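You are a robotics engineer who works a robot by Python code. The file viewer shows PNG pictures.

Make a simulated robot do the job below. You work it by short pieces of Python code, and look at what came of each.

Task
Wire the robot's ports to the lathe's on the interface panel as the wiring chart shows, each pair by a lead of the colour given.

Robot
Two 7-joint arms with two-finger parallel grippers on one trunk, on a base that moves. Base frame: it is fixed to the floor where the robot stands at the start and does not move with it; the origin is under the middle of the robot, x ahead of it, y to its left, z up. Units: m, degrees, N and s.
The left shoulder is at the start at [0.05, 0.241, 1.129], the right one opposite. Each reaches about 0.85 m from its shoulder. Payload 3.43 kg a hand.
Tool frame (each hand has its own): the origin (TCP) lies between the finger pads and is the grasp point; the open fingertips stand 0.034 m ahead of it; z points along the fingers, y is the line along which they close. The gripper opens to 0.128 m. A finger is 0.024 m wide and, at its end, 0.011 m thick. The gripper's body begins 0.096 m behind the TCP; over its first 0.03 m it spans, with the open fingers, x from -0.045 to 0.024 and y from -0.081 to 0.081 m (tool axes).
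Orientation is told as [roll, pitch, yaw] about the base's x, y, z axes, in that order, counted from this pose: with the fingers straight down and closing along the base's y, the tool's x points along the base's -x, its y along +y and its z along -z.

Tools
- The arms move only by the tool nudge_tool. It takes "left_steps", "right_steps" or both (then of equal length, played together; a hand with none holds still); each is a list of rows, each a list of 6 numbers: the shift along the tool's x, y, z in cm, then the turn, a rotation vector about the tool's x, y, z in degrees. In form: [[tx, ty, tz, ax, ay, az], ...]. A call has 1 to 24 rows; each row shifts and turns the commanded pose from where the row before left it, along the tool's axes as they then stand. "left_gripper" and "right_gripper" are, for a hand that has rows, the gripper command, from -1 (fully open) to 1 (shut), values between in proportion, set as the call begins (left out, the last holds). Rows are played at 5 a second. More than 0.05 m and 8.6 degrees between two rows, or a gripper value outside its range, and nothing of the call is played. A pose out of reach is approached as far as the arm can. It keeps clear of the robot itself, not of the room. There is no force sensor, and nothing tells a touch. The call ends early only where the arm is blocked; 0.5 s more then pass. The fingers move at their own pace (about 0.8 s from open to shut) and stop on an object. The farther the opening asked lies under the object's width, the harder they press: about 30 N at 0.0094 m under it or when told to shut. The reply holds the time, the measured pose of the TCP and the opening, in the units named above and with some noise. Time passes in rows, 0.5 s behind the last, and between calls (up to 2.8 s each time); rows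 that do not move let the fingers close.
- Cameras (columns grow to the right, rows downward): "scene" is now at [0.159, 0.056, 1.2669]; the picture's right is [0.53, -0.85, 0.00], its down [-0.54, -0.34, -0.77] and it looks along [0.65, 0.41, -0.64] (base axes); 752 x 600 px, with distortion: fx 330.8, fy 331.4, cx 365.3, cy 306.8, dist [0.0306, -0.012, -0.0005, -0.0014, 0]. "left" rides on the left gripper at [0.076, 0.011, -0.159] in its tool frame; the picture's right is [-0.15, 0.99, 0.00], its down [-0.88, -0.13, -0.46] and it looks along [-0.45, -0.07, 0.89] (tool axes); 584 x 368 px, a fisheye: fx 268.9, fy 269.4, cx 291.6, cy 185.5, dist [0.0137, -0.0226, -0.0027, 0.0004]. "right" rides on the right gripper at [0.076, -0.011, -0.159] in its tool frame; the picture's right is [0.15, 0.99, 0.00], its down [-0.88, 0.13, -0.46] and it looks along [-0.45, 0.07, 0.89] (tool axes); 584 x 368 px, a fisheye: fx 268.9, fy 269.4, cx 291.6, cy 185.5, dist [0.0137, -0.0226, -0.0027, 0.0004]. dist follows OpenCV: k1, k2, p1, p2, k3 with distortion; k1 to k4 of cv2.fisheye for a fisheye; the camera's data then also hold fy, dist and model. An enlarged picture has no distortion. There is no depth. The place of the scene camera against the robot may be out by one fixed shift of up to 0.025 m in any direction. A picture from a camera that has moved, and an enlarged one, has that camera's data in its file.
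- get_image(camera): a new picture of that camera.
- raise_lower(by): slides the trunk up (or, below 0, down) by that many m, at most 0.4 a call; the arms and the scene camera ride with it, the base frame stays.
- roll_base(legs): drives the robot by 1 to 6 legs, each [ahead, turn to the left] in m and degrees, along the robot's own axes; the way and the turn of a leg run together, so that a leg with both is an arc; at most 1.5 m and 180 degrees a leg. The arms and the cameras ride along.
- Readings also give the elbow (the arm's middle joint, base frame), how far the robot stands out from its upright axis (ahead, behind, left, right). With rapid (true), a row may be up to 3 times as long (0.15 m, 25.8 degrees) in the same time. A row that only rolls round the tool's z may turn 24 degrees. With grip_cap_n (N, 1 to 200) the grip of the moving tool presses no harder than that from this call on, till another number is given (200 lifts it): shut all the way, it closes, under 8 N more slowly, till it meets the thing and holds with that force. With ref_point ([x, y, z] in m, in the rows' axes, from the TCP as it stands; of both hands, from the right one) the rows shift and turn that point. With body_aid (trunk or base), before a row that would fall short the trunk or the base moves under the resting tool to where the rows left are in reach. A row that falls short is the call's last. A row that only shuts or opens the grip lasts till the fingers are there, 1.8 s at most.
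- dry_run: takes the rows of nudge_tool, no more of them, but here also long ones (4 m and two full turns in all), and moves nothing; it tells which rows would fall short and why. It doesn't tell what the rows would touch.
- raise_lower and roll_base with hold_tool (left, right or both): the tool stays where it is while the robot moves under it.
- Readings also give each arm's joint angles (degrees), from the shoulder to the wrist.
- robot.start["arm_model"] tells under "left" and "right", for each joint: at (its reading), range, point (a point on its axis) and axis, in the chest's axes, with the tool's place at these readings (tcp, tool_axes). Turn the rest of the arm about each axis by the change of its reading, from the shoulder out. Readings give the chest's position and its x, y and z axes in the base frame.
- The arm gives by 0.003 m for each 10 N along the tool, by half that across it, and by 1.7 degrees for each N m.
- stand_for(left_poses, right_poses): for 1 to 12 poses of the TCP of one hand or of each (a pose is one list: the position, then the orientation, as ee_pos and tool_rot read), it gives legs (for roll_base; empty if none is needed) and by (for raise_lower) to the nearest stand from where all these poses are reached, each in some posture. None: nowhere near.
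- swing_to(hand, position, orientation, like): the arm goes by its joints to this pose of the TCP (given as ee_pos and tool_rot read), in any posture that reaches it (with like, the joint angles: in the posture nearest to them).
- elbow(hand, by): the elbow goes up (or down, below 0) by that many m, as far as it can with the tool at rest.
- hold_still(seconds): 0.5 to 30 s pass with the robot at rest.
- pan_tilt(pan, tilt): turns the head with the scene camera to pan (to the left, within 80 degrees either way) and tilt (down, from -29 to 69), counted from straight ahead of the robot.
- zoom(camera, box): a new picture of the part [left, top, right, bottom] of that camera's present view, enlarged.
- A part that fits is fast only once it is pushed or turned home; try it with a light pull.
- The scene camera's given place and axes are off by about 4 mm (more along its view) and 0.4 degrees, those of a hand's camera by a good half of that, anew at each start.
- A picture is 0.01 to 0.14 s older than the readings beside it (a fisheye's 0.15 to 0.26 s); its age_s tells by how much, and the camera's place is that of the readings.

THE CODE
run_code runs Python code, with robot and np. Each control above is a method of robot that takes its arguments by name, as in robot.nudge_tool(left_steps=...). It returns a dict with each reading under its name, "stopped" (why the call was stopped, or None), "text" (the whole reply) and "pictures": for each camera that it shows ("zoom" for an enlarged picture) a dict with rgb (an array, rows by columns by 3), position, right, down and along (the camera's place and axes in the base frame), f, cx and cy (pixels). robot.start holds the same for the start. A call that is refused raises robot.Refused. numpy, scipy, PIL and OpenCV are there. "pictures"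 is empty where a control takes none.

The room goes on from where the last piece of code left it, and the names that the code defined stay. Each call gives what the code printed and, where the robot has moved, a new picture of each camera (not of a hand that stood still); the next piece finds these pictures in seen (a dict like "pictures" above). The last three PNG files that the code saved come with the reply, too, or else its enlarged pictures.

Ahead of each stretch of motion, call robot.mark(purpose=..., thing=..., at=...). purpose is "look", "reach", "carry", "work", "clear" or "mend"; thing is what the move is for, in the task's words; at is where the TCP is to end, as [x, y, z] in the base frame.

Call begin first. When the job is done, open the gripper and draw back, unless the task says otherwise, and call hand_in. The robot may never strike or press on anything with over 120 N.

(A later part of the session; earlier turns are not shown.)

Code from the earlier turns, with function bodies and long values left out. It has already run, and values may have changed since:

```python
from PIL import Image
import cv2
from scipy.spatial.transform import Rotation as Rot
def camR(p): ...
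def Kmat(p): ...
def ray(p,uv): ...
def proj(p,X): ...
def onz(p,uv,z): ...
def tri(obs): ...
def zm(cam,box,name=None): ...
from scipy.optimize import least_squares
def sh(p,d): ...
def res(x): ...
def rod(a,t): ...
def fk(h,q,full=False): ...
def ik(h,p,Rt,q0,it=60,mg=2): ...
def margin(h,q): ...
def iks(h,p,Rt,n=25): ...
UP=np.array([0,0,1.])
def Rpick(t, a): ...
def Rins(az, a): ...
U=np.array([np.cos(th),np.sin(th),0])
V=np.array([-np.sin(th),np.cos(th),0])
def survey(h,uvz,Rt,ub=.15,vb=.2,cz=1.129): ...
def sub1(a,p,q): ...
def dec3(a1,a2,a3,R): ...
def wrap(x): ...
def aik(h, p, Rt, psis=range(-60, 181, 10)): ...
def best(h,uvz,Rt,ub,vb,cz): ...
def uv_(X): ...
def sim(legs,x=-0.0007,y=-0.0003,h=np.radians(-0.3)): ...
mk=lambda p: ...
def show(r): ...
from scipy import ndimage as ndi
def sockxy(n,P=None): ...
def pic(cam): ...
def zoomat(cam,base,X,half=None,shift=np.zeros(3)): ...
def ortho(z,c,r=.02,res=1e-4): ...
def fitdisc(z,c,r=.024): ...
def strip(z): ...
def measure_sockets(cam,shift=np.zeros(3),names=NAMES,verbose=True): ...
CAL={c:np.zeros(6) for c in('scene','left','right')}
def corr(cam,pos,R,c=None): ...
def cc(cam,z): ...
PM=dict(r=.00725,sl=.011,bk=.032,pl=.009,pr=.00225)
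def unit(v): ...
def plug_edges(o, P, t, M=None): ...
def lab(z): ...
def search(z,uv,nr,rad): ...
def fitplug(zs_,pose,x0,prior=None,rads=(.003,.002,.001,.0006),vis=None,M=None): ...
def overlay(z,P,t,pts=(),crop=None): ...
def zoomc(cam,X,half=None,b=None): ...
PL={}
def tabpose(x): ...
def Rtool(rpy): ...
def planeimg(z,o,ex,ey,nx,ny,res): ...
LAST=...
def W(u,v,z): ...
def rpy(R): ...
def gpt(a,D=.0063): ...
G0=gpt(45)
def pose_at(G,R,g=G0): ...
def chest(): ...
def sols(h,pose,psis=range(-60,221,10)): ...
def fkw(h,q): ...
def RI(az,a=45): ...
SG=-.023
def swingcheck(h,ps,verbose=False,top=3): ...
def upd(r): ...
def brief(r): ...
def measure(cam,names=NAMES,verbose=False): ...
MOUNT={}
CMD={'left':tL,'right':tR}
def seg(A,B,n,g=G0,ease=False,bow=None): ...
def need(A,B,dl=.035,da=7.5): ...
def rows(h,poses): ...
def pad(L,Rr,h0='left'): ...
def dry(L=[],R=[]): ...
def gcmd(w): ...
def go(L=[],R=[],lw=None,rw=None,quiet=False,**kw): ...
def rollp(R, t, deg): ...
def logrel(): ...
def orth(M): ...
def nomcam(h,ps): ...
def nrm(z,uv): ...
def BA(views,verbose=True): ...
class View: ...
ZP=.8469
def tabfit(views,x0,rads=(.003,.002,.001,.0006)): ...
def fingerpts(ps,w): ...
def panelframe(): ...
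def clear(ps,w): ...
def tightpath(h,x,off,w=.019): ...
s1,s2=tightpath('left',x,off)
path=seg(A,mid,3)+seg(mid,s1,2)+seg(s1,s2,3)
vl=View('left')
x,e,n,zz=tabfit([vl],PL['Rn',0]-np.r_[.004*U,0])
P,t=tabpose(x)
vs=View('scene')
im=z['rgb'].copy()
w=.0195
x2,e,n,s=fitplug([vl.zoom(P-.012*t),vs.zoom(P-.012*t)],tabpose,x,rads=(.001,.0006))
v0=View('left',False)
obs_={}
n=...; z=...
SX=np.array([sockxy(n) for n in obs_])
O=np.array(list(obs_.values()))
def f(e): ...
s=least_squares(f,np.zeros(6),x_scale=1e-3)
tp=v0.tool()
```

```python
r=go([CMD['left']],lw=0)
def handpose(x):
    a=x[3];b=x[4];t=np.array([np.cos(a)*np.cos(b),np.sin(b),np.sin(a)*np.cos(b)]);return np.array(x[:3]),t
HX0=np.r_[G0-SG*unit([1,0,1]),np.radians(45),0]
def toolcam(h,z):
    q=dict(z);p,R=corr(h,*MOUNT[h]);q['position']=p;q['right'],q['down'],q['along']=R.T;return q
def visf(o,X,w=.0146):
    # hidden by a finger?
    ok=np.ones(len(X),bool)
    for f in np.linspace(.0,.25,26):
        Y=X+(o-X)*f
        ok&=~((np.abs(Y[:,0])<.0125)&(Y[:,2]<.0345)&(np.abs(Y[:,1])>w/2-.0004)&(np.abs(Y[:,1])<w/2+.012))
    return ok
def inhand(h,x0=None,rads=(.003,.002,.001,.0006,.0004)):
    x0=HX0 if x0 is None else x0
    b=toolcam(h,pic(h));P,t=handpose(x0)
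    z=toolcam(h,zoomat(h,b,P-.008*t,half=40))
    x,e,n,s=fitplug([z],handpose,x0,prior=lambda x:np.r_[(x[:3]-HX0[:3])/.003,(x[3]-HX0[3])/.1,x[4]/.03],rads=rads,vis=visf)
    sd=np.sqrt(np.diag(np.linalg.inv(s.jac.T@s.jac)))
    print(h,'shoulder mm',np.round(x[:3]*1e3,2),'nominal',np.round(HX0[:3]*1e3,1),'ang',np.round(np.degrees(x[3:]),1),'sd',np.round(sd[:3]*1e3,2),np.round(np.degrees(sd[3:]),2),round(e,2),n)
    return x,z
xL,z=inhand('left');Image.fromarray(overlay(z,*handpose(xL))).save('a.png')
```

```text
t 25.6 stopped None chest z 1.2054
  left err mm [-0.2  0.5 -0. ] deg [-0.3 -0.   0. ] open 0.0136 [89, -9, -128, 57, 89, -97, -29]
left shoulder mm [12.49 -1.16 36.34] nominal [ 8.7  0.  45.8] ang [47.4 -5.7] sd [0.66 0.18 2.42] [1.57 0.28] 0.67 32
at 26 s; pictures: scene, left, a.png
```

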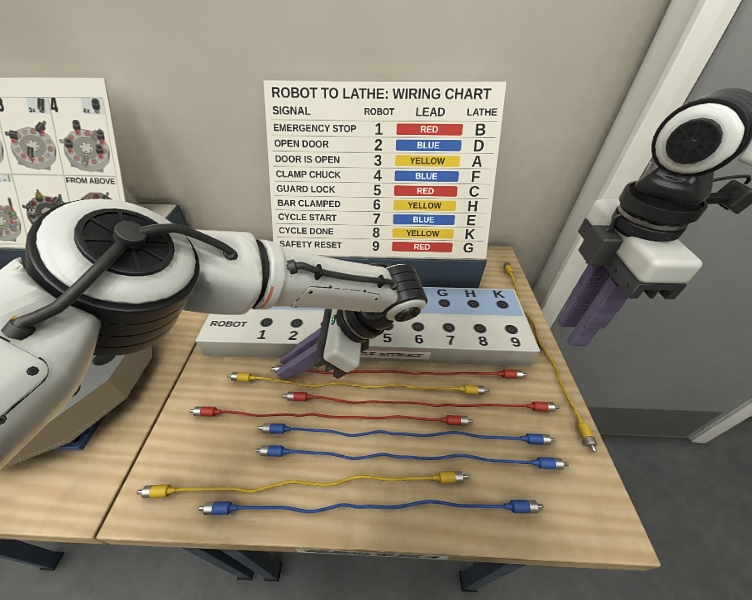

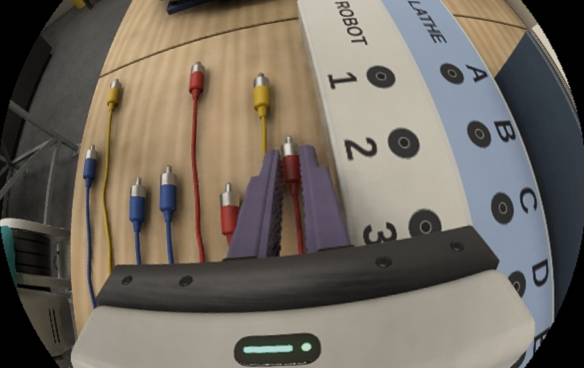

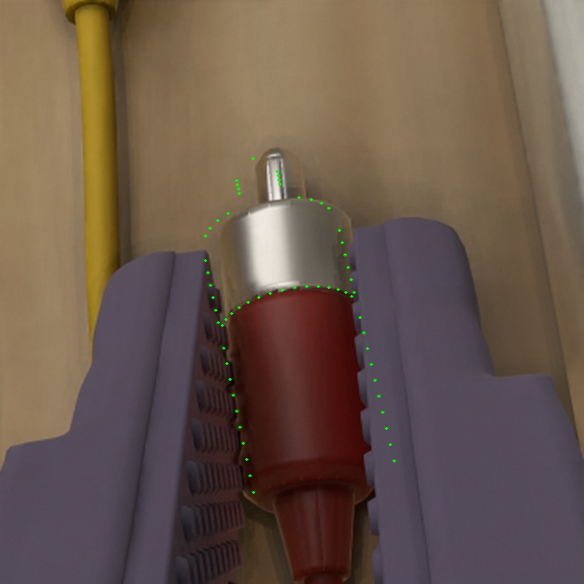

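```python
def Gof(ps): return ps[0]+ps[1]@G0
A=CMD['left'];P,t=tabpose(PL['Rn',0]);G=Gof(A)
up1=pose_at(G+W(-.004,-.004,.016),Rpick(t,42))
holdL=pose_at(W(.68,.295,.897),Rpick(V,-18))
pathL=seg(A,up1,2)+seg(up1,holdL,9,ease=False)+[holdL]
P,t=tabpose(PL['Rn',1]);print(uv_(P))
preR=pose_at(P+SG*t+.045*UP-.009*U,rollp(Rpick(t,45),t,10))
pathR=[CMD['right']]*3+seg(CMD['right'],preR,8,ease=True)+[preR,preR]
for a,b in zip(*pad(pathL,pathR)): print(np.linalg.norm((a[0]-.236*a[1][:,2])-(b[0]-.236*b[1][:,2])).round(3),clear(a,.0146),clear(b,.024))
print(np.linalg.norm(np.array(rows('right',pathR))[:,3:],axis=1).max(),np.linalg.norm(np.array(rows('left',pathL))[:,3:],axis=1).max())
robot.mark(purpose='reach',thing='red lead, right plug',at=pose_at(P+SG*t,Rpick(t,45))[0].tolist())
r=go(pathL,pathR,rw=.0195)
vr=View('right');vs=View('scene')
x,e,n,zz=tabfit([vr],PL['Rn',1]);print(uv_(x[:3]),np.degrees(x[3])-9.4,e,n,list(vr.obs),uv_(1e3*(vr.tool()[0]-CMD['right'][0])))
Image.fromarray(overlay(zz[0],*tabpose(x))).save('a.png')
b=toolcam('left',pic('left'));zL=toolcam('left',zoomat('left',b,G0+.015*unit([1,0,1]),half=40));Image.fromarray(overlay(zL,*handpose(HX0))).save('b.png')
```

```text
[ 0.708 -0.038  0.847]
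0.316 (np.float64(9.0), np.float64(6.9)) (np.float64(125.9), np.float64(80.8))
0.311 (np.float64(17.0), np.float64(8.9)) (np.float64(125.9), np.float64(80.8))
0.314 (np.float64(20.9), np.float64(11.6)) (np.float64(125.9), np.float64(80.8))
0.301 (np.float64(24.8), np.float64(18.3)) (np.float64(119.0), np.float64(73.8))
0.283 (np.float64(28.8), np.float64(20.4)) (np.float64(109.1), np.float64(63.9))
0.261 (np.float64(32.9), np.float64(22.6)) (np.float64(96.9), np.float64(52.4))
0.239 (np.float64(37.1), np.float64(24.8)) (np.float64(83.6), np.float64(41.4))
0.222 (np.float64(41.4), np.float64(27.0)) (np.float64(70.3), np.float64(29.2))
0.215 (np.float64(43.8), np.float64(29.2)) (np.float64(58.4), np.float64(18.2))
0.218 (np.float64(45.4), np.float64(31.3)) (np.float64(48.8), np.float64(11.0))
0.226 (np.float64(47.1), np.float64(33.4)) (np.float64(42.1), np.float64(7.5))
0.226 (np.float64(47.1), np.float64(33.4)) (np.float64(42.1), np.float64(7.5))
0.226 (np.float64(47.1), np.float64(33.4)) (np.float64(42.1), np.float64(7.5))
7.291613076259522 6.668390083113648
t 28.4 stopped None chest z 1.1952
  left err mm [ 0.9 -0.3 -1.3] deg [-0.2 -0.  -0.2] open 0.0136 [93, 34, -103, 92, 104, -64, -38]
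  right err mm [-0.2 -0.2  0.3] deg [-0.1  0.  -0.2] open 0.0195 [102, 10, -128, 86, 86, -97, -11]
[ 0.708 -0.037  0.847] -89.49130991247382 0.4905506578285327 27 ['8', '9', 'H', 'K'] [-0.812  0.687  0.38 ]
at 28 s; pictures: scene, right, left, a.png, b.png
```

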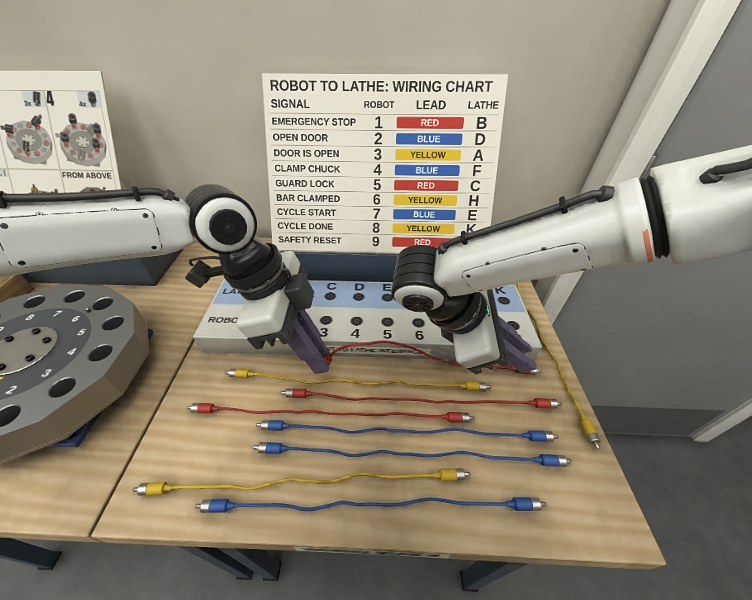

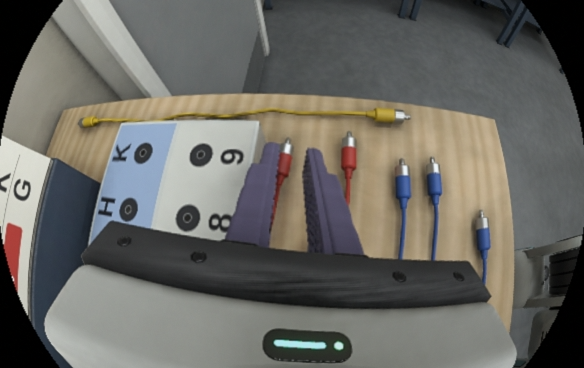

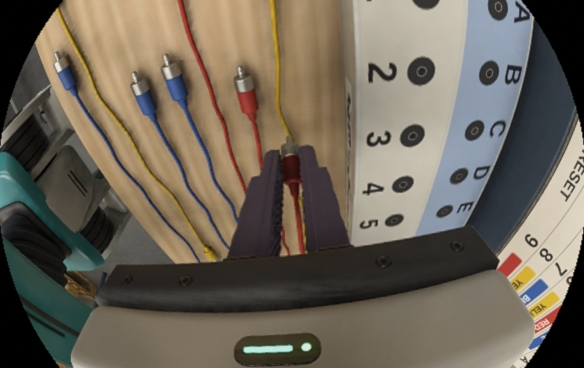

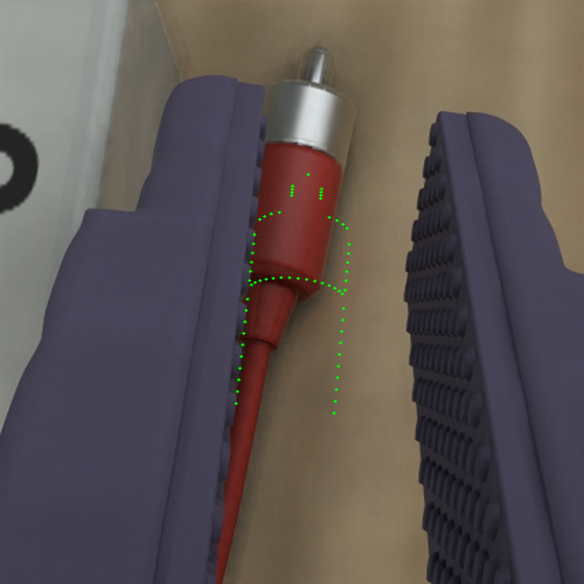

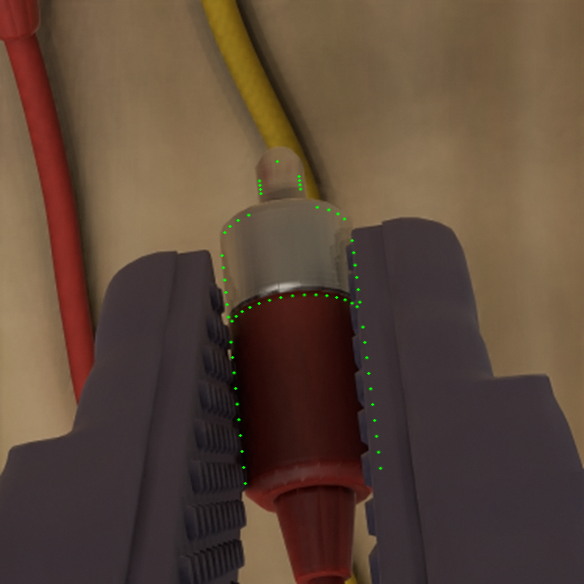

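```python
def cmask(rgb,col):
    f=cv2.GaussianBlur(rgb.astype(np.float32),(0,0),1.2)+1;r,g,b=f[...,0],f[...,1],f[...,2]
    if col=='R': m=(r>1.75*g)&(r>1.75*b)&(r>25)
    elif col=='B': m=(b>1.55*r)&(b>1.25*g)&(b>25)
    else: m=(g>2.2*b)&(r>2.6*b)&(r<1.55*g)&(r>45)
    return m.astype(np.float32)
def findplug(view,x0,col,rng_=.04,ang=40,half=None):
    P,t=tabpose(x0);z=view.zoom(P-.02*t,half or (60 if view.cam=='scene' else 75));m=cmask(z['rgb'],col)
    q=dict(z);q['rgb']=m;res=4e-4;c=P-.0215*t;c[2]=ZP+.002
    im,back=ortho(q,c,rng_+.025,res);im=np.where(im>1.5,0,im).astype(np.float32);best=(-1e9,)
    yy,xx=np.mgrid[-60:61,-60:61]*res
    for a in np.radians(np.arange(-ang,ang+1,3))+x0[3]:
        tt=np.array([np.cos(a),np.sin(a),0]);nn=np.cross(UP,tt)
        D=-xx[...,None]*V-yy[...,None]*U;s=D@tt;l=np.abs(D@nn)
        k=np.zeros_like(s,np.float32);k[(np.abs(s)<.010)&(l<.0065)]=1;k[(s>.012)&(s<.022)&(l<.007)]=-1.5;k[(np.abs(s)<.012)&(l>.008)&(l<.012)]=-1;k[(s<-.012)&(s>-.023)&(l<.002)]=1.5
        sc=cv2.filter2D(im,-1,k,borderType=cv2.BORDER_CONSTANT)[61:-61,61:-61];y,x=np.unravel_index(sc.argmax(),sc.shape)
        if sc[y,x]>best[0]: best=(sc[y,x],back(x+61,y+61)+.0215*tt,a)
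    return np.r_[best[1][:2],ZP,best[2]]
x0=findplug(vr,PL['Rn',1],'R');print(uv_(x0[:3]),np.degrees(x0[3])-9.4)
x,e,n,zz=tabfit([vr],x0,rads=(.0015,.001,.0006));print(uv_(x[:3]),np.degrees(x[3])-9.4,e,n)
Image.fromarray(overlay(zz[0],*tabpose(x))).save('a.png')
Image.fromarray(vs.zoom(W(.7,.15,.87),130)['rgb']).save('b.png')
off=vr.tool()[0]-CMD['right'][0]
s1,s2=tightpath('right',x,off)
A=CMD['right'];mid=(s1[0]+.018*(UP-.17*U),s1[1])
path=seg(A,mid,3)+seg(mid,s1,2)+seg(s1,s2,3)
for p in path: print(clear((p[0]+off,p[1]),.0195),uv_(p[0]+p[1]@G0))
dry(R=path)
```

```text
[ 0.706 -0.059  0.847] -97.6351239284658
[ 0.706 -0.058  0.847] -101.31234965813483 1.3921881053815388 37
gap 0.01918164468739511 push 0.006618355312604889
(np.float64(35.0), np.float64(7.7)) [ 0.702 -0.022  0.884]
(np.float64(27.0), np.float64(5.0)) [ 0.705 -0.029  0.876]
(np.float64(19.1), np.float64(2.0)) [ 0.707 -0.036  0.868]
(np.float64(10.1), np.float64(0.2)) [ 0.709 -0.036  0.859]
(np.float64(1.1), np.float64(-5.2)) [ 0.711 -0.036  0.85 ]
(np.float64(1.1), np.float64(-6.3)) [ 0.708 -0.036  0.849]
(np.float64(1.0), np.float64(-5.3)) [ 0.705 -0.036  0.848]
(np.float64(1.0), np.float64(-5.5)) [ 0.703 -0.036  0.847]
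every row is in reach
at 28 s; pictures: scene, a.png, b.png
```

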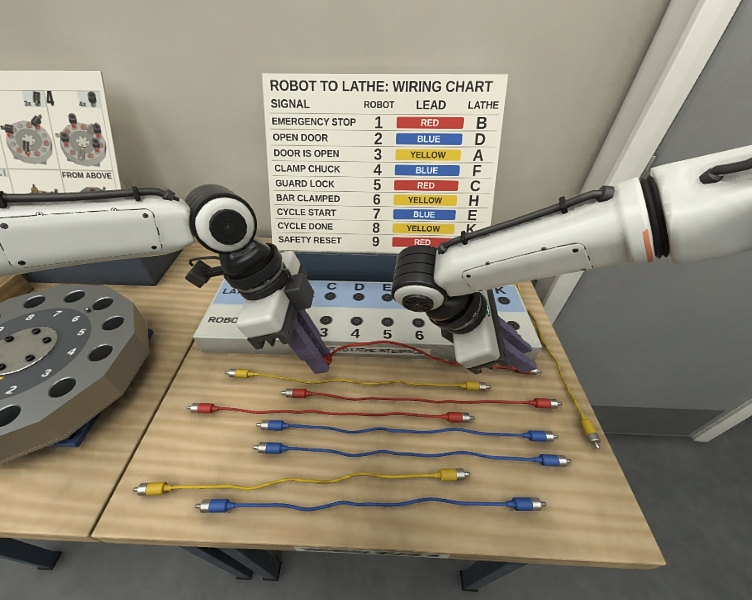

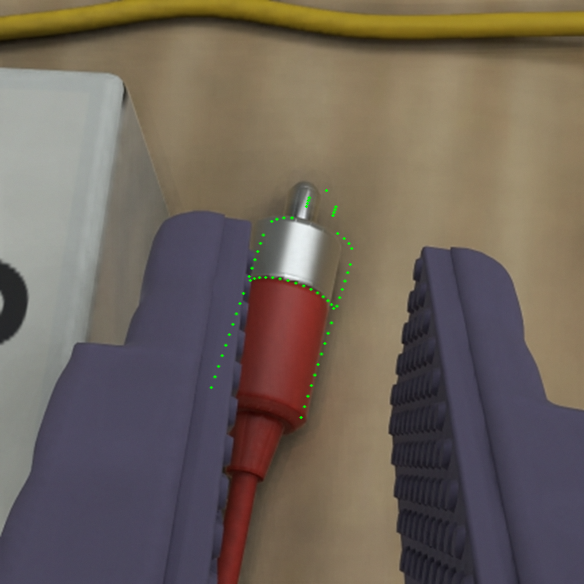

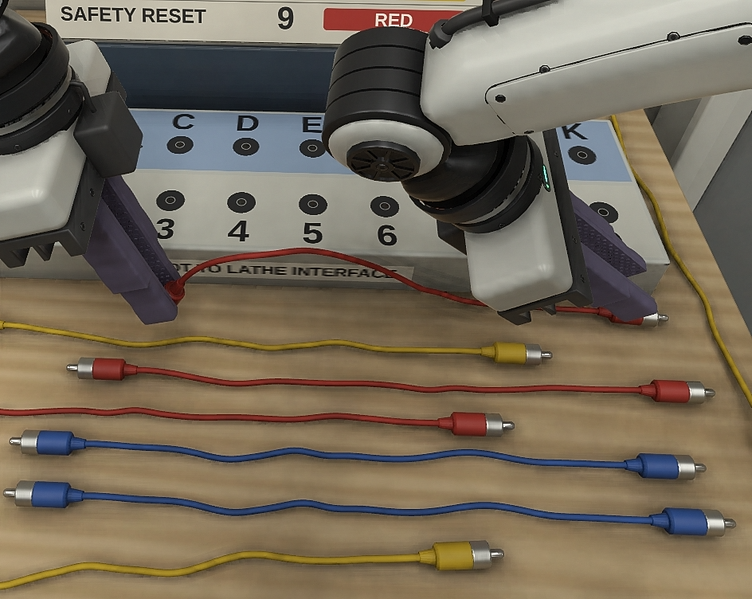

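```python
def plug_edges(o,P,t,M=None):
    M=M or PM;r=M['r'];w=o-P;ax=w@t;wp=w-ax*t;D=np.linalg.norm(wp);e1=wp/D;e2=np.cross(t,e1)
    X=[];T=[];K=[];I=[]
    def side(rs,ss,k):
        for sg in(1,-1):
            for r,s in zip(np.broadcast_to(rs,len(ss)),ss):
                c=r/D;n=c*e1+sg*np.sqrt(1-c*c)*e2;X.append(P+s*t+r*n);T.append(t);K.append(k);I.append(-n)
    def arc(r,s,angs,k,inw):
        for a in np.radians(angs): X.append(P+s*t+r*(np.cos(a)*e1+np.sin(a)*e2));T.append(-np.sin(a)*e1+np.cos(a)*e2);K.append(k);I.append(inw*t)
    side(r,np.linspace(-.029,-.0125,10),0);side(r,np.linspace(-.0095,-.002,6),1)
    arc(r,-M['sl'],np.linspace(-70,70,15),2,-1)
    an=np.r_[np.linspace(-65,-25,5),np.linspace(25,65,5)]
    arc(r-.0002,-.0003,an if ax<0 else an+180,3,-1)
    side(M['pr'],np.linspace(.0045,.0068,4),4)
    ss=np.linspace(-.0405,-.0365,5);side(np.interp(ss,[-.041,-.032],[M.get('r1',.0029),M.get('r0',.0044)]),ss,6)
    # round pin end
    c=P+(M['pl']-M['pr'])*t;d=unit(c-o);tp_=unit(t-d*(d@t))
    for a in np.radians([-40,-20,0,20,40]):
        n=np.cos(a)*tp_+np.sin(a)*e2;X.append(c+M['pr']*n);T.append(np.cross(d,n));K.append(5);I.append(-n)
    plug_edges.I=np.array(I)
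    return np.array(X),np.array(T),np.array(K)
def chroma(z,col):
    k='_c'+col
    if k not in z:
        f=cv2.GaussianBlur(z['rgb'].astype(np.float32),(0,0),1.1)+4;r,g,b=f[...,0],f[...,1],f[...,2];s=r+g+b
        z[k]=({'R':(r-g),'B':(b-r),'Y':(g-b)}[col]/s*100).astype(np.float32)
    return z[k]
def search(z,uv,nr,rad,col,isc):
    ds=np.arange(-rad-1,rad+1.01,.5);pts=(uv[:,None]+ds[None,:,None]*nr[:,None]).astype(np.float32)
    rm=lambda im:cv2.remap(im,pts[...,0],pts[...,1],cv2.INTER_LINEAR,borderMode=cv2.BORDER_REPLICATE)
    pr=rm(lab(z));g=np.linalg.norm(pr[:,4:]-pr[:,:-4],axis=2)
    pc=rm(chroma(z,col));gc=np.maximum(pc[:,4:]-pc[:,:-4],0)
    g=np.where(isc[:,None],np.sqrt(gc*g),g);d=ds[2:-2]
    k=(g*np.exp(-.5*(d/rad*.9)**2)).argmax(1);i=np.arange(len(uv))
    k=np.clip(k,1,len(d)-2);a,b,c=g[i,k-1],g[i,k],g[i,k+1]
    return d[k]+np.clip(.5*(a-c)/np.minimum(a-2*b+c,-1e-6),-1,1)*.5,b
def hidden(o,X,hands):
    bad=np.zeros(len(X),bool)
    for (p,R),w in hands:
        oo=(o-p)@R;XX=(X-p)@R
        for sg in(1,-1):
            for lo,hi in(([-.0125,w/2-.0004,-.01],[.0125,w/2+.0115,.0345]),([-.0125,w/2-.0004,-.09],[.0125,w/2+.018,-.01]),([-.045,0,-.17],[.026,.1,-.09])):
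                m=np.array([1,sg,1]);d=(oo-XX)*m+1e-12;a=(lo-XX*m)/d;b=(hi-XX*m)/d
                t0=np.minimum(a,b).max(1);t1=np.maximum(a,b).min(1);bad|=(t0<t1)&(t1>0)&(t0<1)
    return bad
def fitplug(zs_,pose,x0,col,prior=None,rads=(.0015,.001,.0006,.0004),hands=(),M=None):
    x=np.array(x0,float)
    for it,rad in enumerate(rads):
        data=[]
        for z in zs_:
            P,t=pose(x)[:2];o=z['position'];X,T,K=plug_edges(o,P,t,M(x) if M else None);I=plug_edges.I
            uv=proj(z,X);tg=proj(z,X+T*1e-4)-uv;tg/=np.linalg.norm(tg,axis=1)[:,None];nr=np.c_[-tg[:,1],tg[:,0]]
            nr*=np.sign(((proj(z,X+I*1e-4)-uv)*nr).sum(1))[:,None]
            sc=z['f']/((P-o)@z['along']);isc=np.isin(K,(0,2,6))
            d,g=search(z,uv,nr,max(2.,round(rad*sc)),col,isc)
            H,Wd=z['rgb'].shape[:2]
            ok=(g>np.where(isc,3.,2.5))&(uv[:,0]>3)&(uv[:,0]<Wd-3)&(uv[:,1]>3)&(uv[:,1]<H-3)&~hidden(o,X,hands)
            if rad>.0012: ok&=isc
            data.append((z,uv+d[:,None]*nr,nr,ok,np.where(isc,1,.6)/max(.7,sc*1.2e-4)))
        def f(x):
            P,t=pose(x)[:2];r=[]
            for z,tgt,nr,ok,wt in data:
                X,T,K=plug_edges(z['position'],P,t,M(x) if M else None)
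                r.append((((proj(z,X)-tgt)*nr).sum(1)*wt)[ok])
            if prior: pr_=prior(x);r.append(np.tile(pr_/3,9))
            return np.concatenate(r)
        s=least_squares(f,x,loss='cauchy',f_scale=max(1.,rad*1500),x_scale='jac',max_nfev=25);x=s.x
    n=int(sum(d[3].sum() for d in data))
    return x,float(np.median(np.abs(s.fun[:n]))) if n else 9.,n,s
def overlay(z,P,t,pts=(),crop=None):
    im=z['rgb'].copy();X,T,K=plug_edges(z['position'],P,t)
    for q in proj(z,X): cv2.circle(im,tuple(np.round(q*16).astype(int)),14,(0,255,0),-1,cv2.LINE_AA,4)
    for X in pts: cv2.drawMarker(im,tuple(np.round(proj(z,X)[0]).astype(int)),(255,0,255),cv2.MARKER_CROSS,12,1)
    if crop:
        c=np.round(proj(z,P-.012*t)[0]).astype(int);im=np.pad(im,((400,400),(400,400),(0,0)))[c[1]+400-crop[1]:c[1]+400+crop[1],c[0]+400-crop[0]:c[0]+400+crop[0]]
    return im
def hands(): return [(CMD[h],LAST[h+'_opening']) for h in('left','right')]
def tabfit(views,x0,col,rads=(.0015,.001,.0006,.0004)):
    P,t=tabpose(x0);zz=[v.zoom(P-.015*t) for v in views];x0=np.array(x0);x0[2]=ZP
    x,e,n,_=fitplug(zz,tabpose,x0,col,prior=lambda x:np.array([(x[2]-ZP)/5e-5]),rads=rads,hands=hands())
    return x,e,n,zz
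# check the model's sizes on a free plug
P,t=tabpose(PL['R6',1]);zz=[vr.zoom(P-.015*t),vs.zoom(P-.015*t)]
xx,e,n,_=fitplug(zz,tabpose,[*PL['R6',1],.0073,.011,.009,.00225,.0029],'R',M=lambda x:dict(PM,r=x[4],sl=x[5],pl=x[6],pr=x[7],r1=x[8],r0=x[8]+.0015),hands=hands());print(xx[2],xx[4:]*1e3,e,n)
Image.fromarray(overlay(zz[0],*tabpose(xx))).save('b.png')
x,e,n,zz=tabfit([vr],x0,'R');print(uv_(x[:3]),np.degrees(x[3])-9.4,e,n)
Image.fromarray(overlay(zz[0],*tabpose(x))).save('a.png')
def inhand(h,col,x0=None,rads=(.0015,.001,.0006,.0004)):
    x0=HX0 if x0 is None else x0
    b=toolcam(h,pic(h));P,t=handpose(x0)
    z=toolcam(h,zoomat(h,b,P-.014*t,half=44))
    x,e,n,s=fitplug([z],handpose,x0,col,prior=lambda x:np.r_[(x[:3]-HX0[:3])/.001,(x[3]-HX0[3])/.04,x[4]/.01],rads=rads,hands=[((np.zeros(3),np.eye(3)),.0136)])
    sd=np.sqrt(np.diag(np.linalg.inv(s.jac.T@s.jac)))
    print(h,'shoulder mm',np.round(x[:3]*1e3,2),'nominal',np.round(HX0[:3]*1e3,1),'ang',np.round(np.degrees(x[3:]),1),'sd',np.round(sd[:3]*1e3,2),np.round(np.degrees(sd[3:]),2),round(e,2),n)
    return x,z
xL,z=inhand('left','R');Image.fromarray(overlay(z,*handpose(xL))).save('c.png')
```

```text
code28:8: RuntimeWarning: invalid value encountered in sqrt
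  c=r/D;n=c*e1+sg*np.sqrt(1-c*c)*e2;X.append(P+s*t+r*n);T.append(t);K.append(k);I.append(-n)
0.8474981201258491 [    7.2778   -13.188  27144.7772     2.25       1.5261] 0.45120590355787693 64
[ 0.709 -0.058  0.847] -95.64442049999693 0.40551622390378406 51
left shoulder mm [ 9.81 -0.03 45.98] nominal [ 8.7  0.  45.8] ang [41.4  0.3] sd [0.28 0.13 0.86] [0.66 0.2 ] 0.44 43
at 28 s; pictures: b.png, a.png, c.png
```

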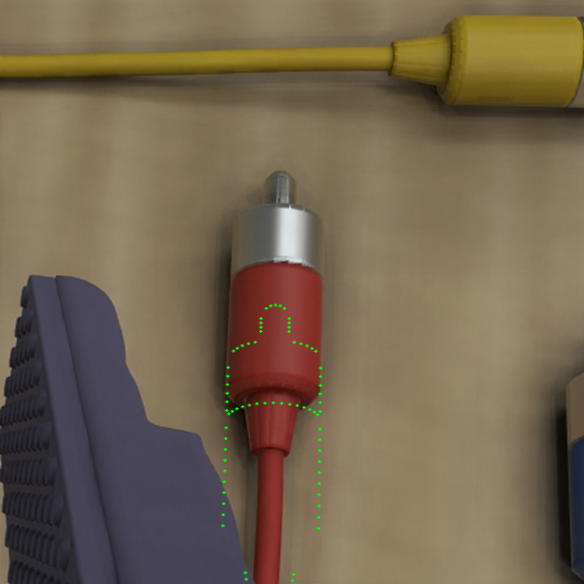

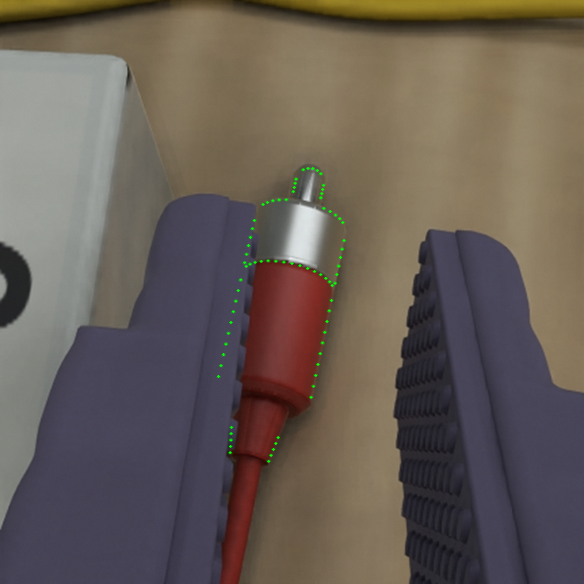

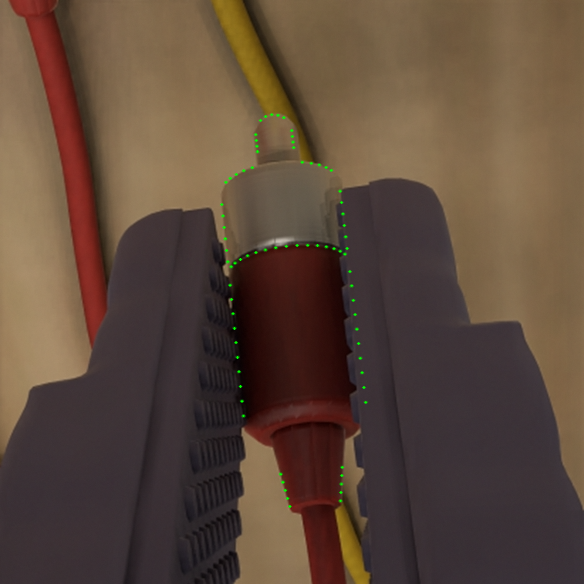

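```python
res_=[]
for key,col in((('R6',1),'R'),(('B4',1),'B'),(('B3',1),'B'),(('Ys',1),'Y')):
    x1=tabfit([vr],PL[key],col)[0];P,t=tabpose(x1);zz=[vr.zoom(P-.015*t)]
    d0=np.array([.0073,.011,.0095,.00225,.0029])
    xx,e,n,_=fitplug(zz,tabpose,[*x1,*d0],col,M=lambda x:dict(PM,r=x[4],sl=x[5],pl=x[6],pr=x[7],r1=x[8],r0=x[8]+.0015),hands=hands(),prior=lambda x:np.r_[(x[2]-ZP)/5e-5,(x[4:]-d0)/.001],rads=(.001,.0008,.0006,.0004));print(key,xx[4:]*1e3,round(e,2),n);res_.append(xx[4:])
m=np.median(res_,0);PM.update(r=.0073,sl=float(m[1]),pl=float(m[2]),pr=float(m[3]),r1=float(m[4]),r0=float(m[4]+.0015));print(PM)
xL,z=inhand('left','R');Image.fromarray(overlay(z,*handpose(xL))).save('c.png')
x,e,n,zz=tabfit([vr],x,'R');P,t=tabpose(x);c,a,b=panelframe();print(uv_(P),np.degrees(x[3])-9.4)
tt=unit(-b-.02*a);xh=np.r_[P+SG*t-SG*tt+.0006*a,np.arctan2(tt[1],tt[0])]
s1,s2=tightpath('right',xh,off,w=.0195)
A=CMD['right'];mid=(s1[0]+.018*(UP-.17*U),s1[1])
path=seg(A,mid,3)+seg(mid,s1,2)+seg(s1,s2,3)
for p in path: print(clear((p[0]+off,p[1]),.0195),uv_(p[0]+p[1]@G0))
```

```text
('R6', 1) [ 7.3992 11.0768  9.8604  1.6262  2.8001] 0.32 75
('B4', 1) [ 7.4732 11.0954  9.7956  1.7239  2.8524] 0.42 79
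('B3', 1) [ 7.4939 10.9812  9.6423  2.3693  2.7849] 0.42 79
('Ys', 1) [ 7.3757 10.9818  9.0473  1.3303  2.7774] 0.4 80
{'r': 0.0073, 'sl': 0.011029325856811132, 'bk': 0.032, 'pl': 0.009718928448290687, 'pr': 0.0016750365186186007, 'r1': 0.0027925280201602414, 'r0': 0.004292528020160242}
left shoulder mm [ 9.75  0.14 45.19] nominal [ 8.7  0.  45.8] ang [43.6  0.4] sd [0.29 0.14 0.92] [0.57 0.2 ] 0.42 38
[ 0.709 -0.058  0.847] -95.0399833126679
gap 0.01866686073102926 push 0.007133139268970742
(np.float64(34.9), np.float64(7.6)) [ 0.702 -0.022  0.884]
(np.float64(27.0), np.float64(4.6)) [ 0.705 -0.029  0.876]
(np.float64(19.1), np.float64(1.7)) [ 0.708 -0.036  0.868]
(np.float64(10.1), np.float64(0.2)) [ 0.709 -0.036  0.859]
(np.float64(1.1), np.float64(-2.5)) [ 0.711 -0.036  0.85 ]
(np.float64(1.0), np.float64(-1.4)) [ 0.708 -0.036  0.849]
(np.float64(1.0), np.float64(-0.3)) [ 0.705 -0.036  0.848]
(np.float64(1.0), np.float64(0.7)) [ 0.703 -0.036  0.847]
at 28 s; pictures: c.png
```

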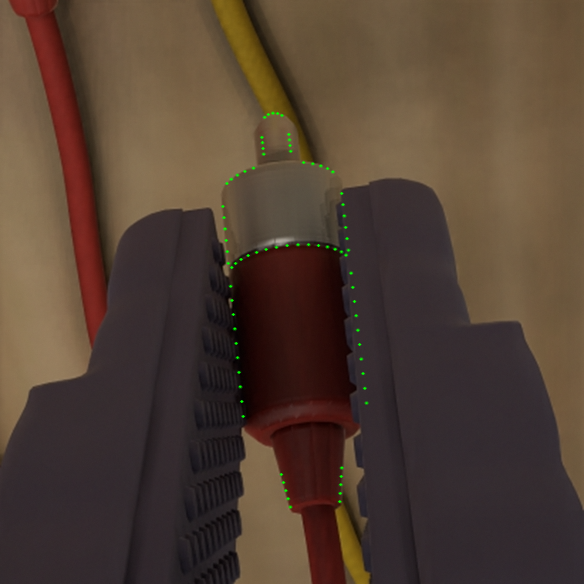

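```python
PM.update(pr=.0023,pl=.0096,sl=.011)
tt=-b;G=P+SG*t-off;w=.0195
R1=rollp(Rpick(tt,45),tt,17);cdir=R1[:,1]*np.sign(R1[:,1]@U)
s1=pose_at(G-cdir*(w/2-.0073-.0008),R1,gpt(45,-.0002))
gap=-.048-(P+SG*t-c)@a;push=.0243+.0018-gap
s2=pose_at(G-a*(push+w/2-.0073),Rpick(tt,45))
A=CMD['right'];mid=(s1[0]+.018*(UP-.2*U),s1[1])
path=seg(A,mid,3)+seg(mid,s1,2)+seg(s1,s2,4)
cl=[clear((p[0]+off,p[1]),w) for p in path]
for p,k in zip(path,cl): print(k,uv_(p[0]+p[1]@G0))
if np.min(cl)>.4:
    robot.mark(purpose='reach',thing='red lead, right plug',at=s2[0].tolist())
    r=go(R=path+[s2])
    b_=toolcam('right',pic('right'));zR=toolcam('right',zoomat('right',b_,G0+.008*unit([1,0,1]),half=44));Image.fromarray(overlay(zR,*handpose(HX0))).save('a.png')
    Image.fromarray(View('scene',False).zoom(P,40)['rgb']).save('b.png')
```

```text
(np.float64(34.9), np.float64(8.5)) [ 0.701 -0.022  0.885]
(np.float64(26.9), np.float64(6.6)) [ 0.703 -0.029  0.877]
(np.float64(18.9), np.float64(4.7)) [ 0.705 -0.036  0.87 ]
(np.float64(9.9), np.float64(2.9)) [ 0.706 -0.036  0.861]
(np.float64(0.9), np.float64(1.1)) [ 0.708 -0.036  0.852]
(np.float64(0.9), np.float64(2.6)) [ 0.707 -0.036  0.851]
(np.float64(0.9), np.float64(2.9)) [ 0.705 -0.036  0.849]
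(np.float64(0.9), np.float64(2.3)) [ 0.704 -0.036  0.848]
(np.float64(1.0), np.float64(1.8)) [ 0.702 -0.036  0.847]
t 30.7 stopped None chest z 1.2018
  right err mm [0.  0.1 1.1] deg [ 0.1  0.2 -0.3] open 0.0195 [93, 10, -127, 74, 84, -96, -24]
at 31 s; pictures: scene, right, a.png, b.png
```

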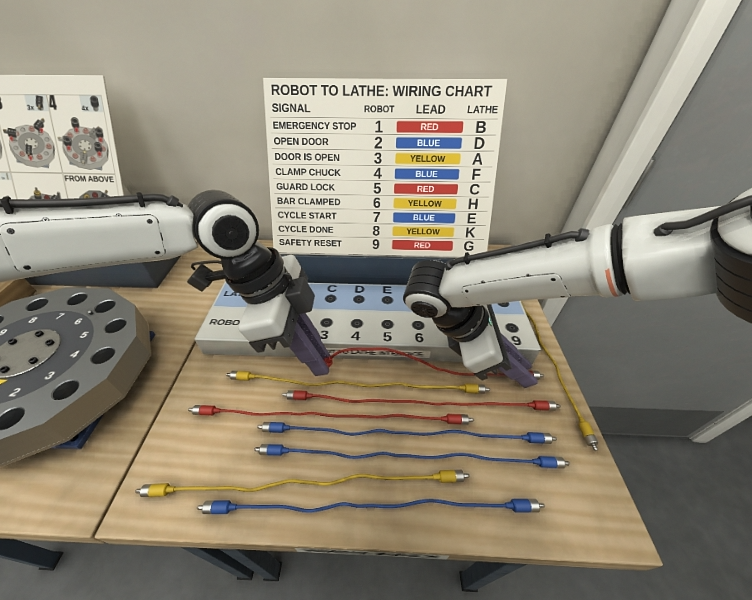

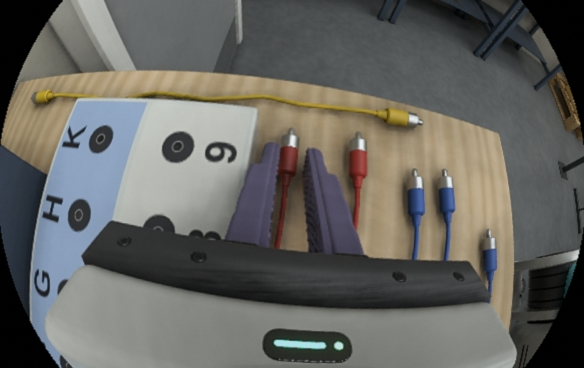

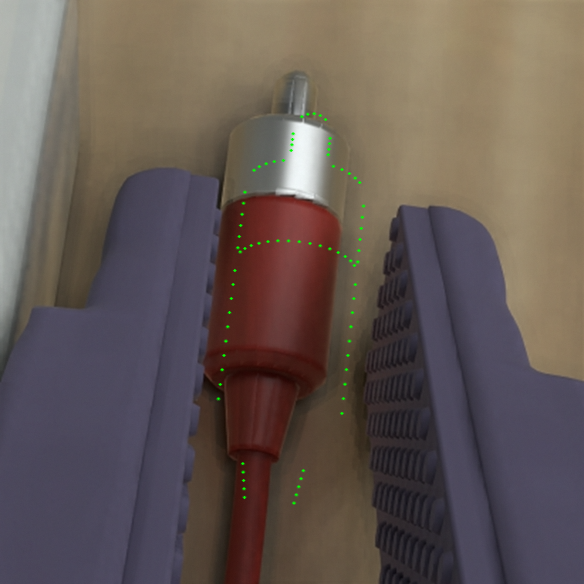

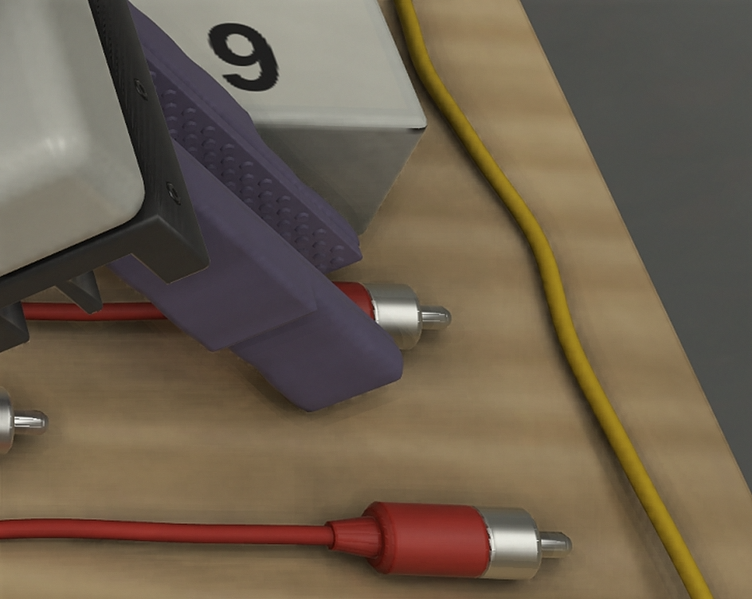

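```python
def inhand(h,col,x0=None,rads=(.0015,.001,.0006,.0004),w=.0136,search_=True,verbose=True,free=False):
    x0=HX0.copy() if x0 is None else np.array(x0)
    b=toolcam(h,pic(h));P,t=handpose(x0)
    z=toolcam(h,zoomat(h,b,P-.012*t,half=46));hs=[((np.zeros(3),np.eye(3)),w)]
    if search_:   # slide along the axis (and across, if the fingers are open) to the colour boundary
        m=cmask(z['rgb'],col);best=(-1e9,)
        for ds in np.arange(-.012,.0121,.0005):
            for dy in (np.arange(-.006,.0061,.001) if free else [0]):
                Q=P+ds*t+[0,dy,0];e1=unit((z['position']-Q)-t*((z['position']-Q)@t));e2=np.cross(t,e1)
                pts=lambda ss,ls:np.array([Q+s*t+np.sqrt(max(0,.0073**2-l*l))*e1+l*e2 for s in ss for l in ls])
                sm=lambda X:ndi.map_coordinates(m,proj(z,X)[:,::-1].T,order=0,mode='nearest').mean()
                sc=sm(pts(np.linspace(-.024,-.0115,12),(-.006,-.003,0,.003,.006)))-sm(pts(np.linspace(-.0105,-.002,9),(-.003,0,.003)))
                if sc>best[0]: best=(sc,Q)
        x0[:3]=best[1]
    t0=unit([1,0,1]);n0=unit([1,0,-1])
    x,e,n,s=fitplug([z],handpose,x0,col,prior=lambda x:np.r_[(x[:3]-HX0[:3])@n0/.0004,x[1]/(.01 if free else .001),(x[3]-HX0[3])/.02,x[4]/(.1 if free else .01)],rads=rads,hands=hs)
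    d=x[:3]-HX0[:3]
    if verbose: print(h,'in hand: along %.1f across %.1f y %.1f mm; pitch %.1f yaw %.1f; e %.2f n %d'%(d@t0*1e3,d@n0*1e3,d[1]*1e3,*np.degrees(x[3:]),e,n))
    return x,z
xR,z=inhand('right','R',w=.0195,free=True)
ds=(xR[:3]-HX0[:3])@unit([1,0,1]);A=CMD['right']
if 0.002<ds<0.009:
    B=(A[0]+ds*tt+.0007*a,A[1])
    robot.mark(purpose='reach',thing='red lead, right plug',at=B[0].tolist())
    r=go(R=seg(A,B,2));r=go(R=[B],rw=0)
    xR,z=inhand('right','R')
Image.fromarray(overlay(z,*handpose(xR))).save('a.png')
```

```text
right in hand: along 5.5 across -0.0 y -2.6 mm; pitch 44.8 yaw -0.2; e 0.68 n 60
t 31.6 stopped None chest z 1.2018
  right err mm [ 0.6 -0.3  0.4] deg [ 0.1 -0.1 -0.2] open 0.0192 [93, 11, -128, 74, 84, -96, -24]
t 32.3 stopped None chest z 1.2018
  right err mm [ 0.6 -0.5  0.4] deg [-0.1 -0.  -0.2] open 0.0138 [93, 11, -128, 74, 84, -96, -24]
right in hand: along -1.1 across -0.1 y -0.5 mm; pitch 44.8 yaw -0.9; e 0.55 n 44
at 32 s; pictures: scene, right, a.png
```

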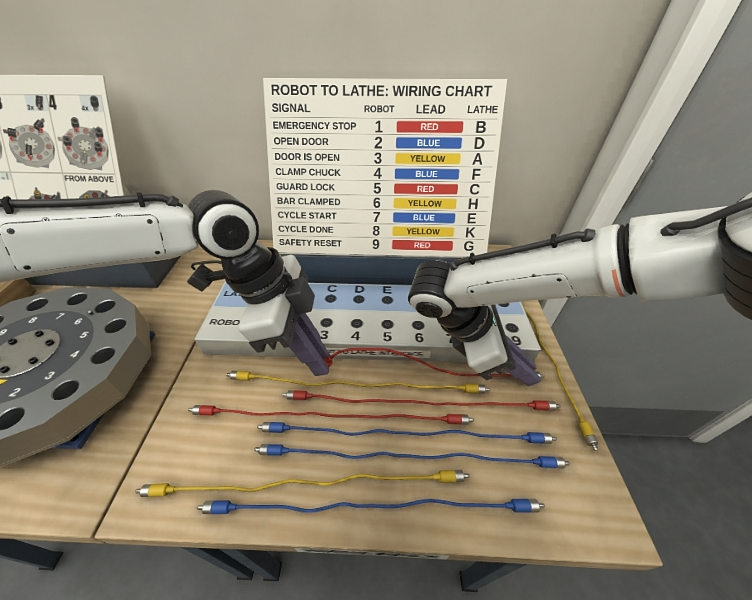

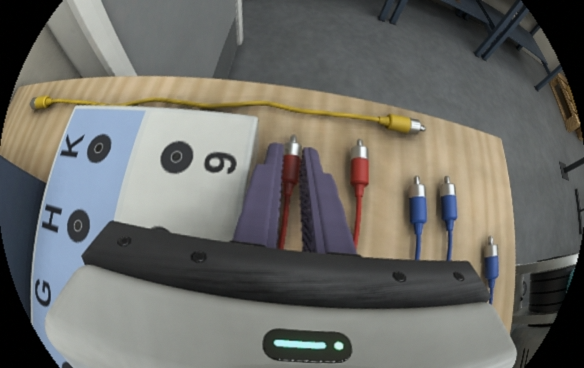

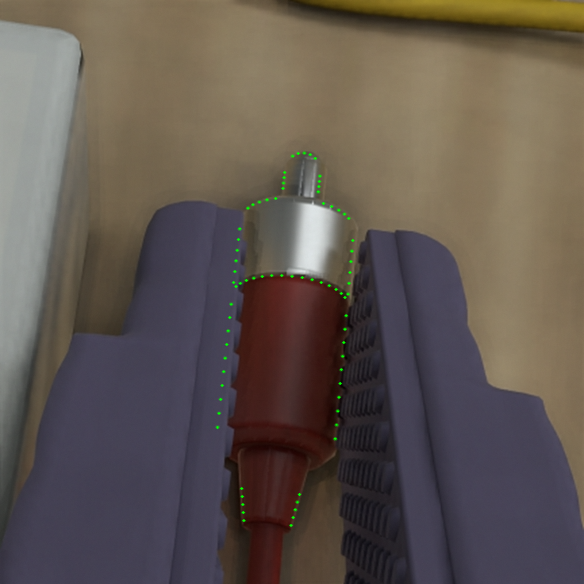

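```python
from scipy.interpolate import PchipInterpolator
from scipy.spatial.transform import RotationSpline
def flow(way,ks):
    # way: poses; ks: row index of each (first 0)
    Gs=np.array([Gof(p) for p in way]);ks=np.array(ks,float);n=int(ks[-1])
    Gi=PchipInterpolator(ks,Gs)(np.arange(1,n+1))
    R0=way[0][1];rv=np.array([Rot.from_matrix(p[1]@R0.T).as_rotvec() for p in way])
    ri=PchipInterpolator(ks,rv)(np.arange(1,n+1))
    return [pose_at(G,Rot.from_rotvec(r_).as_matrix()@R0) for G,r_ in zip(Gi,ri)]
def maxstep(h,path):
    r_=np.array(rows(h,path));return np.linalg.norm(r_[:,:3],axis=1).max().round(1),np.linalg.norm(r_[:,3:],axis=1).max().round(1)
def plugpose(name,xh,az,hgt,off=np.zeros(3),R=None):
    # tool pose with the plug upright, its shoulder hgt above the socket
    Ph,th_=handpose(xh)
    if R is None:
        R=RI(az);v=R@th_;ax=np.cross(v,-UP);R=Rot.from_rotvec(ax).as_matrix()@R
    return (sockxy(name)+hgt*UP-R@Ph-off,R)
def lean(R,deg): return Rot.from_rotvec(V*np.radians(deg)).as_matrix()@R
xL=inhand('left','R')[0];xL[4]=0;xR[4]=0
AZ={'left':-60,'right':45}
hovL=plugpose('1',xL,-60,.017);hovR=plugpose('B',xR,45,.017)
A=CMD['right'];G=Gof(A)
wR=[A,pose_at(G+W(-.005,.004,.025),Rpick(-V,38)),pose_at(W(.735,.10,.965),lean(Rpick(-V,-10),8)),pose_at(W(.815,.30,.965),lean(RI(52),15)),hovR]
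A=CMD['left'];G=Gof(A)
wL=[A,pose_at(G+W(0,0,.015),Rpick(V,-20)),pose_at(W(.715,.36,.965),lean(RI(-80,55),12)),pose_at(W(.775,.42,.962),lean(RI(-62),15)),hovL]
ks=[0,2,9,17,22]
pathL=flow(wL,ks);pathR=flow(wR,ks);print(maxstep('left',pathL),maxstep('right',pathR))
def tipof(ps,xh): P,t=handpose(xh);return ps[0]+ps[1]@(P+PM['pl']*t)
for a_,b_ in zip(pathL,pathR): print(uv_(tipof(a_,xL)),uv_(tipof(b_,xR)),clear(a_,.0146),clear(b_,.0146),np.linalg.norm(Gof(a_)-Gof(b_)).round(3))
dry(pathL,pathR)
```

```text
left in hand: along 0.7 across 0.2 y -0.1 mm; pitch 43.6 yaw 0.0; e 0.46 n 41
(np.float64(1.7), np.float64(4.2)) (np.float64(2.8), np.float64(8.2))
[0.68  0.31  0.875] [ 0.7   -0.072  0.857] (np.float64(54.3), np.float64(33.4)) (np.float64(13.0), np.float64(6.4)) 0.339
[0.68  0.309 0.882] [ 0.699 -0.069  0.868] (np.float64(61.5), np.float64(33.4)) (np.float64(25.7), np.float64(13.7)) 0.336
[0.681 0.311 0.89 ] [ 0.7   -0.062  0.879] (np.float64(69.3), np.float64(32.5)) (np.float64(40.2), np.float64(12.1)) 0.331
[0.683 0.317 0.899] [ 0.703 -0.047  0.893] (np.float64(78.0), np.float64(32.8)) (np.float64(57.0), np.float64(11.8)) 0.323
[0.686 0.326 0.909] [ 0.708 -0.025  0.907] (np.float64(86.8), np.float64(41.6)) (np.float64(74.5), np.float64(29.3)) 0.313
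[0.691 0.336 0.918] [0.713 0.    0.92 ] (np.float64(94.9), np.float64(49.8)) (np.float64(91.2), np.float64(46.0)) 0.301
[0.696 0.347 0.926] [0.719 0.028 0.931] (np.float64(101.7), np.float64(56.5)) (np.float64(105.3), np.float64(60.1)) 0.288
[0.701 0.357 0.931] [0.726 0.056 0.938] (np.float64(106.2), np.float64(61.0)) (np.float64(113.4), np.float64(68.2)) 0.274
[0.707 0.366 0.933] [0.732 0.082 0.939] (np.float64(107.6), np.float64(62.4)) (np.float64(115.1), np.float64(70.0)) 0.261
[0.713 0.374 0.933] [0.739 0.108 0.938] (np.float64(107.2), np.float64(62.0)) (np.float64(113.8), np.float64(68.6)) 0.246
[0.721 0.383 0.933] [0.747 0.136 0.937] (np.float64(106.8), np.float64(61.6)) (np.float64(112.4), np.float64(67.3)) 0.23
[0.73  0.392 0.933] [0.756 0.166 0.936] (np.float64(106.4), np.float64(61.2)) (np.float64(111.1), np.float64(66.0)) 0.213
[0.74  0.401 0.932] [0.766 0.197 0.936] (np.float64(105.8), np.float64(60.7)) (np.float64(109.9), np.float64(64.7)) 0.194
[0.749 0.409 0.932] [0.777 0.227 0.935] (np.float64(105.3), np.float64(60.1)) (np.float64(108.8), np.float64(63.6)) 0.176
[0.756 0.415 0.931] [0.788 0.255 0.935] (np.float64(104.6), np.float64(59.5)) (np.float64(107.9), np.float64(62.7)) 0.158
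[0.762 0.419 0.931] [0.798 0.28  0.935] (np.float64(103.9), np.float64(58.7)) (np.float64(107.3), np.float64(62.1)) 0.141
[0.766 0.42  0.93 ] [0.807 0.3   0.934] (np.float64(103.1), np.float64(57.9)) (np.float64(107.0), np.float64(61.8)) 0.127
[0.769 0.42  0.927] [0.816 0.316 0.932] (np.float64(100.5), np.float64(55.3)) (np.float64(104.5), np.float64(59.3)) 0.114
[0.771 0.42  0.921] [0.823 0.331 0.925] (np.float64(94.8), np.float64(49.6)) (np.float64(97.9), np.float64(52.8)) 0.103
[0.775 0.42  0.912] [0.831 0.344 0.915] (np.float64(87.0), np.float64(41.8)) (np.float64(88.6), np.float64(43.5)) 0.094
[0.778 0.42  0.902] [0.838 0.355 0.904] (np.float64(78.0), np.float64(32.8)) (np.float64(77.9), np.float64(32.7)) 0.088
[0.78  0.42  0.892] [0.844 0.364 0.892] (np.float64(68.7), np.float64(23.5)) (np.float64(67.0), np.float64(21.9)) 0.085
every row is in reach
at 32 s; pictures: scene, 468_zoom.png
```

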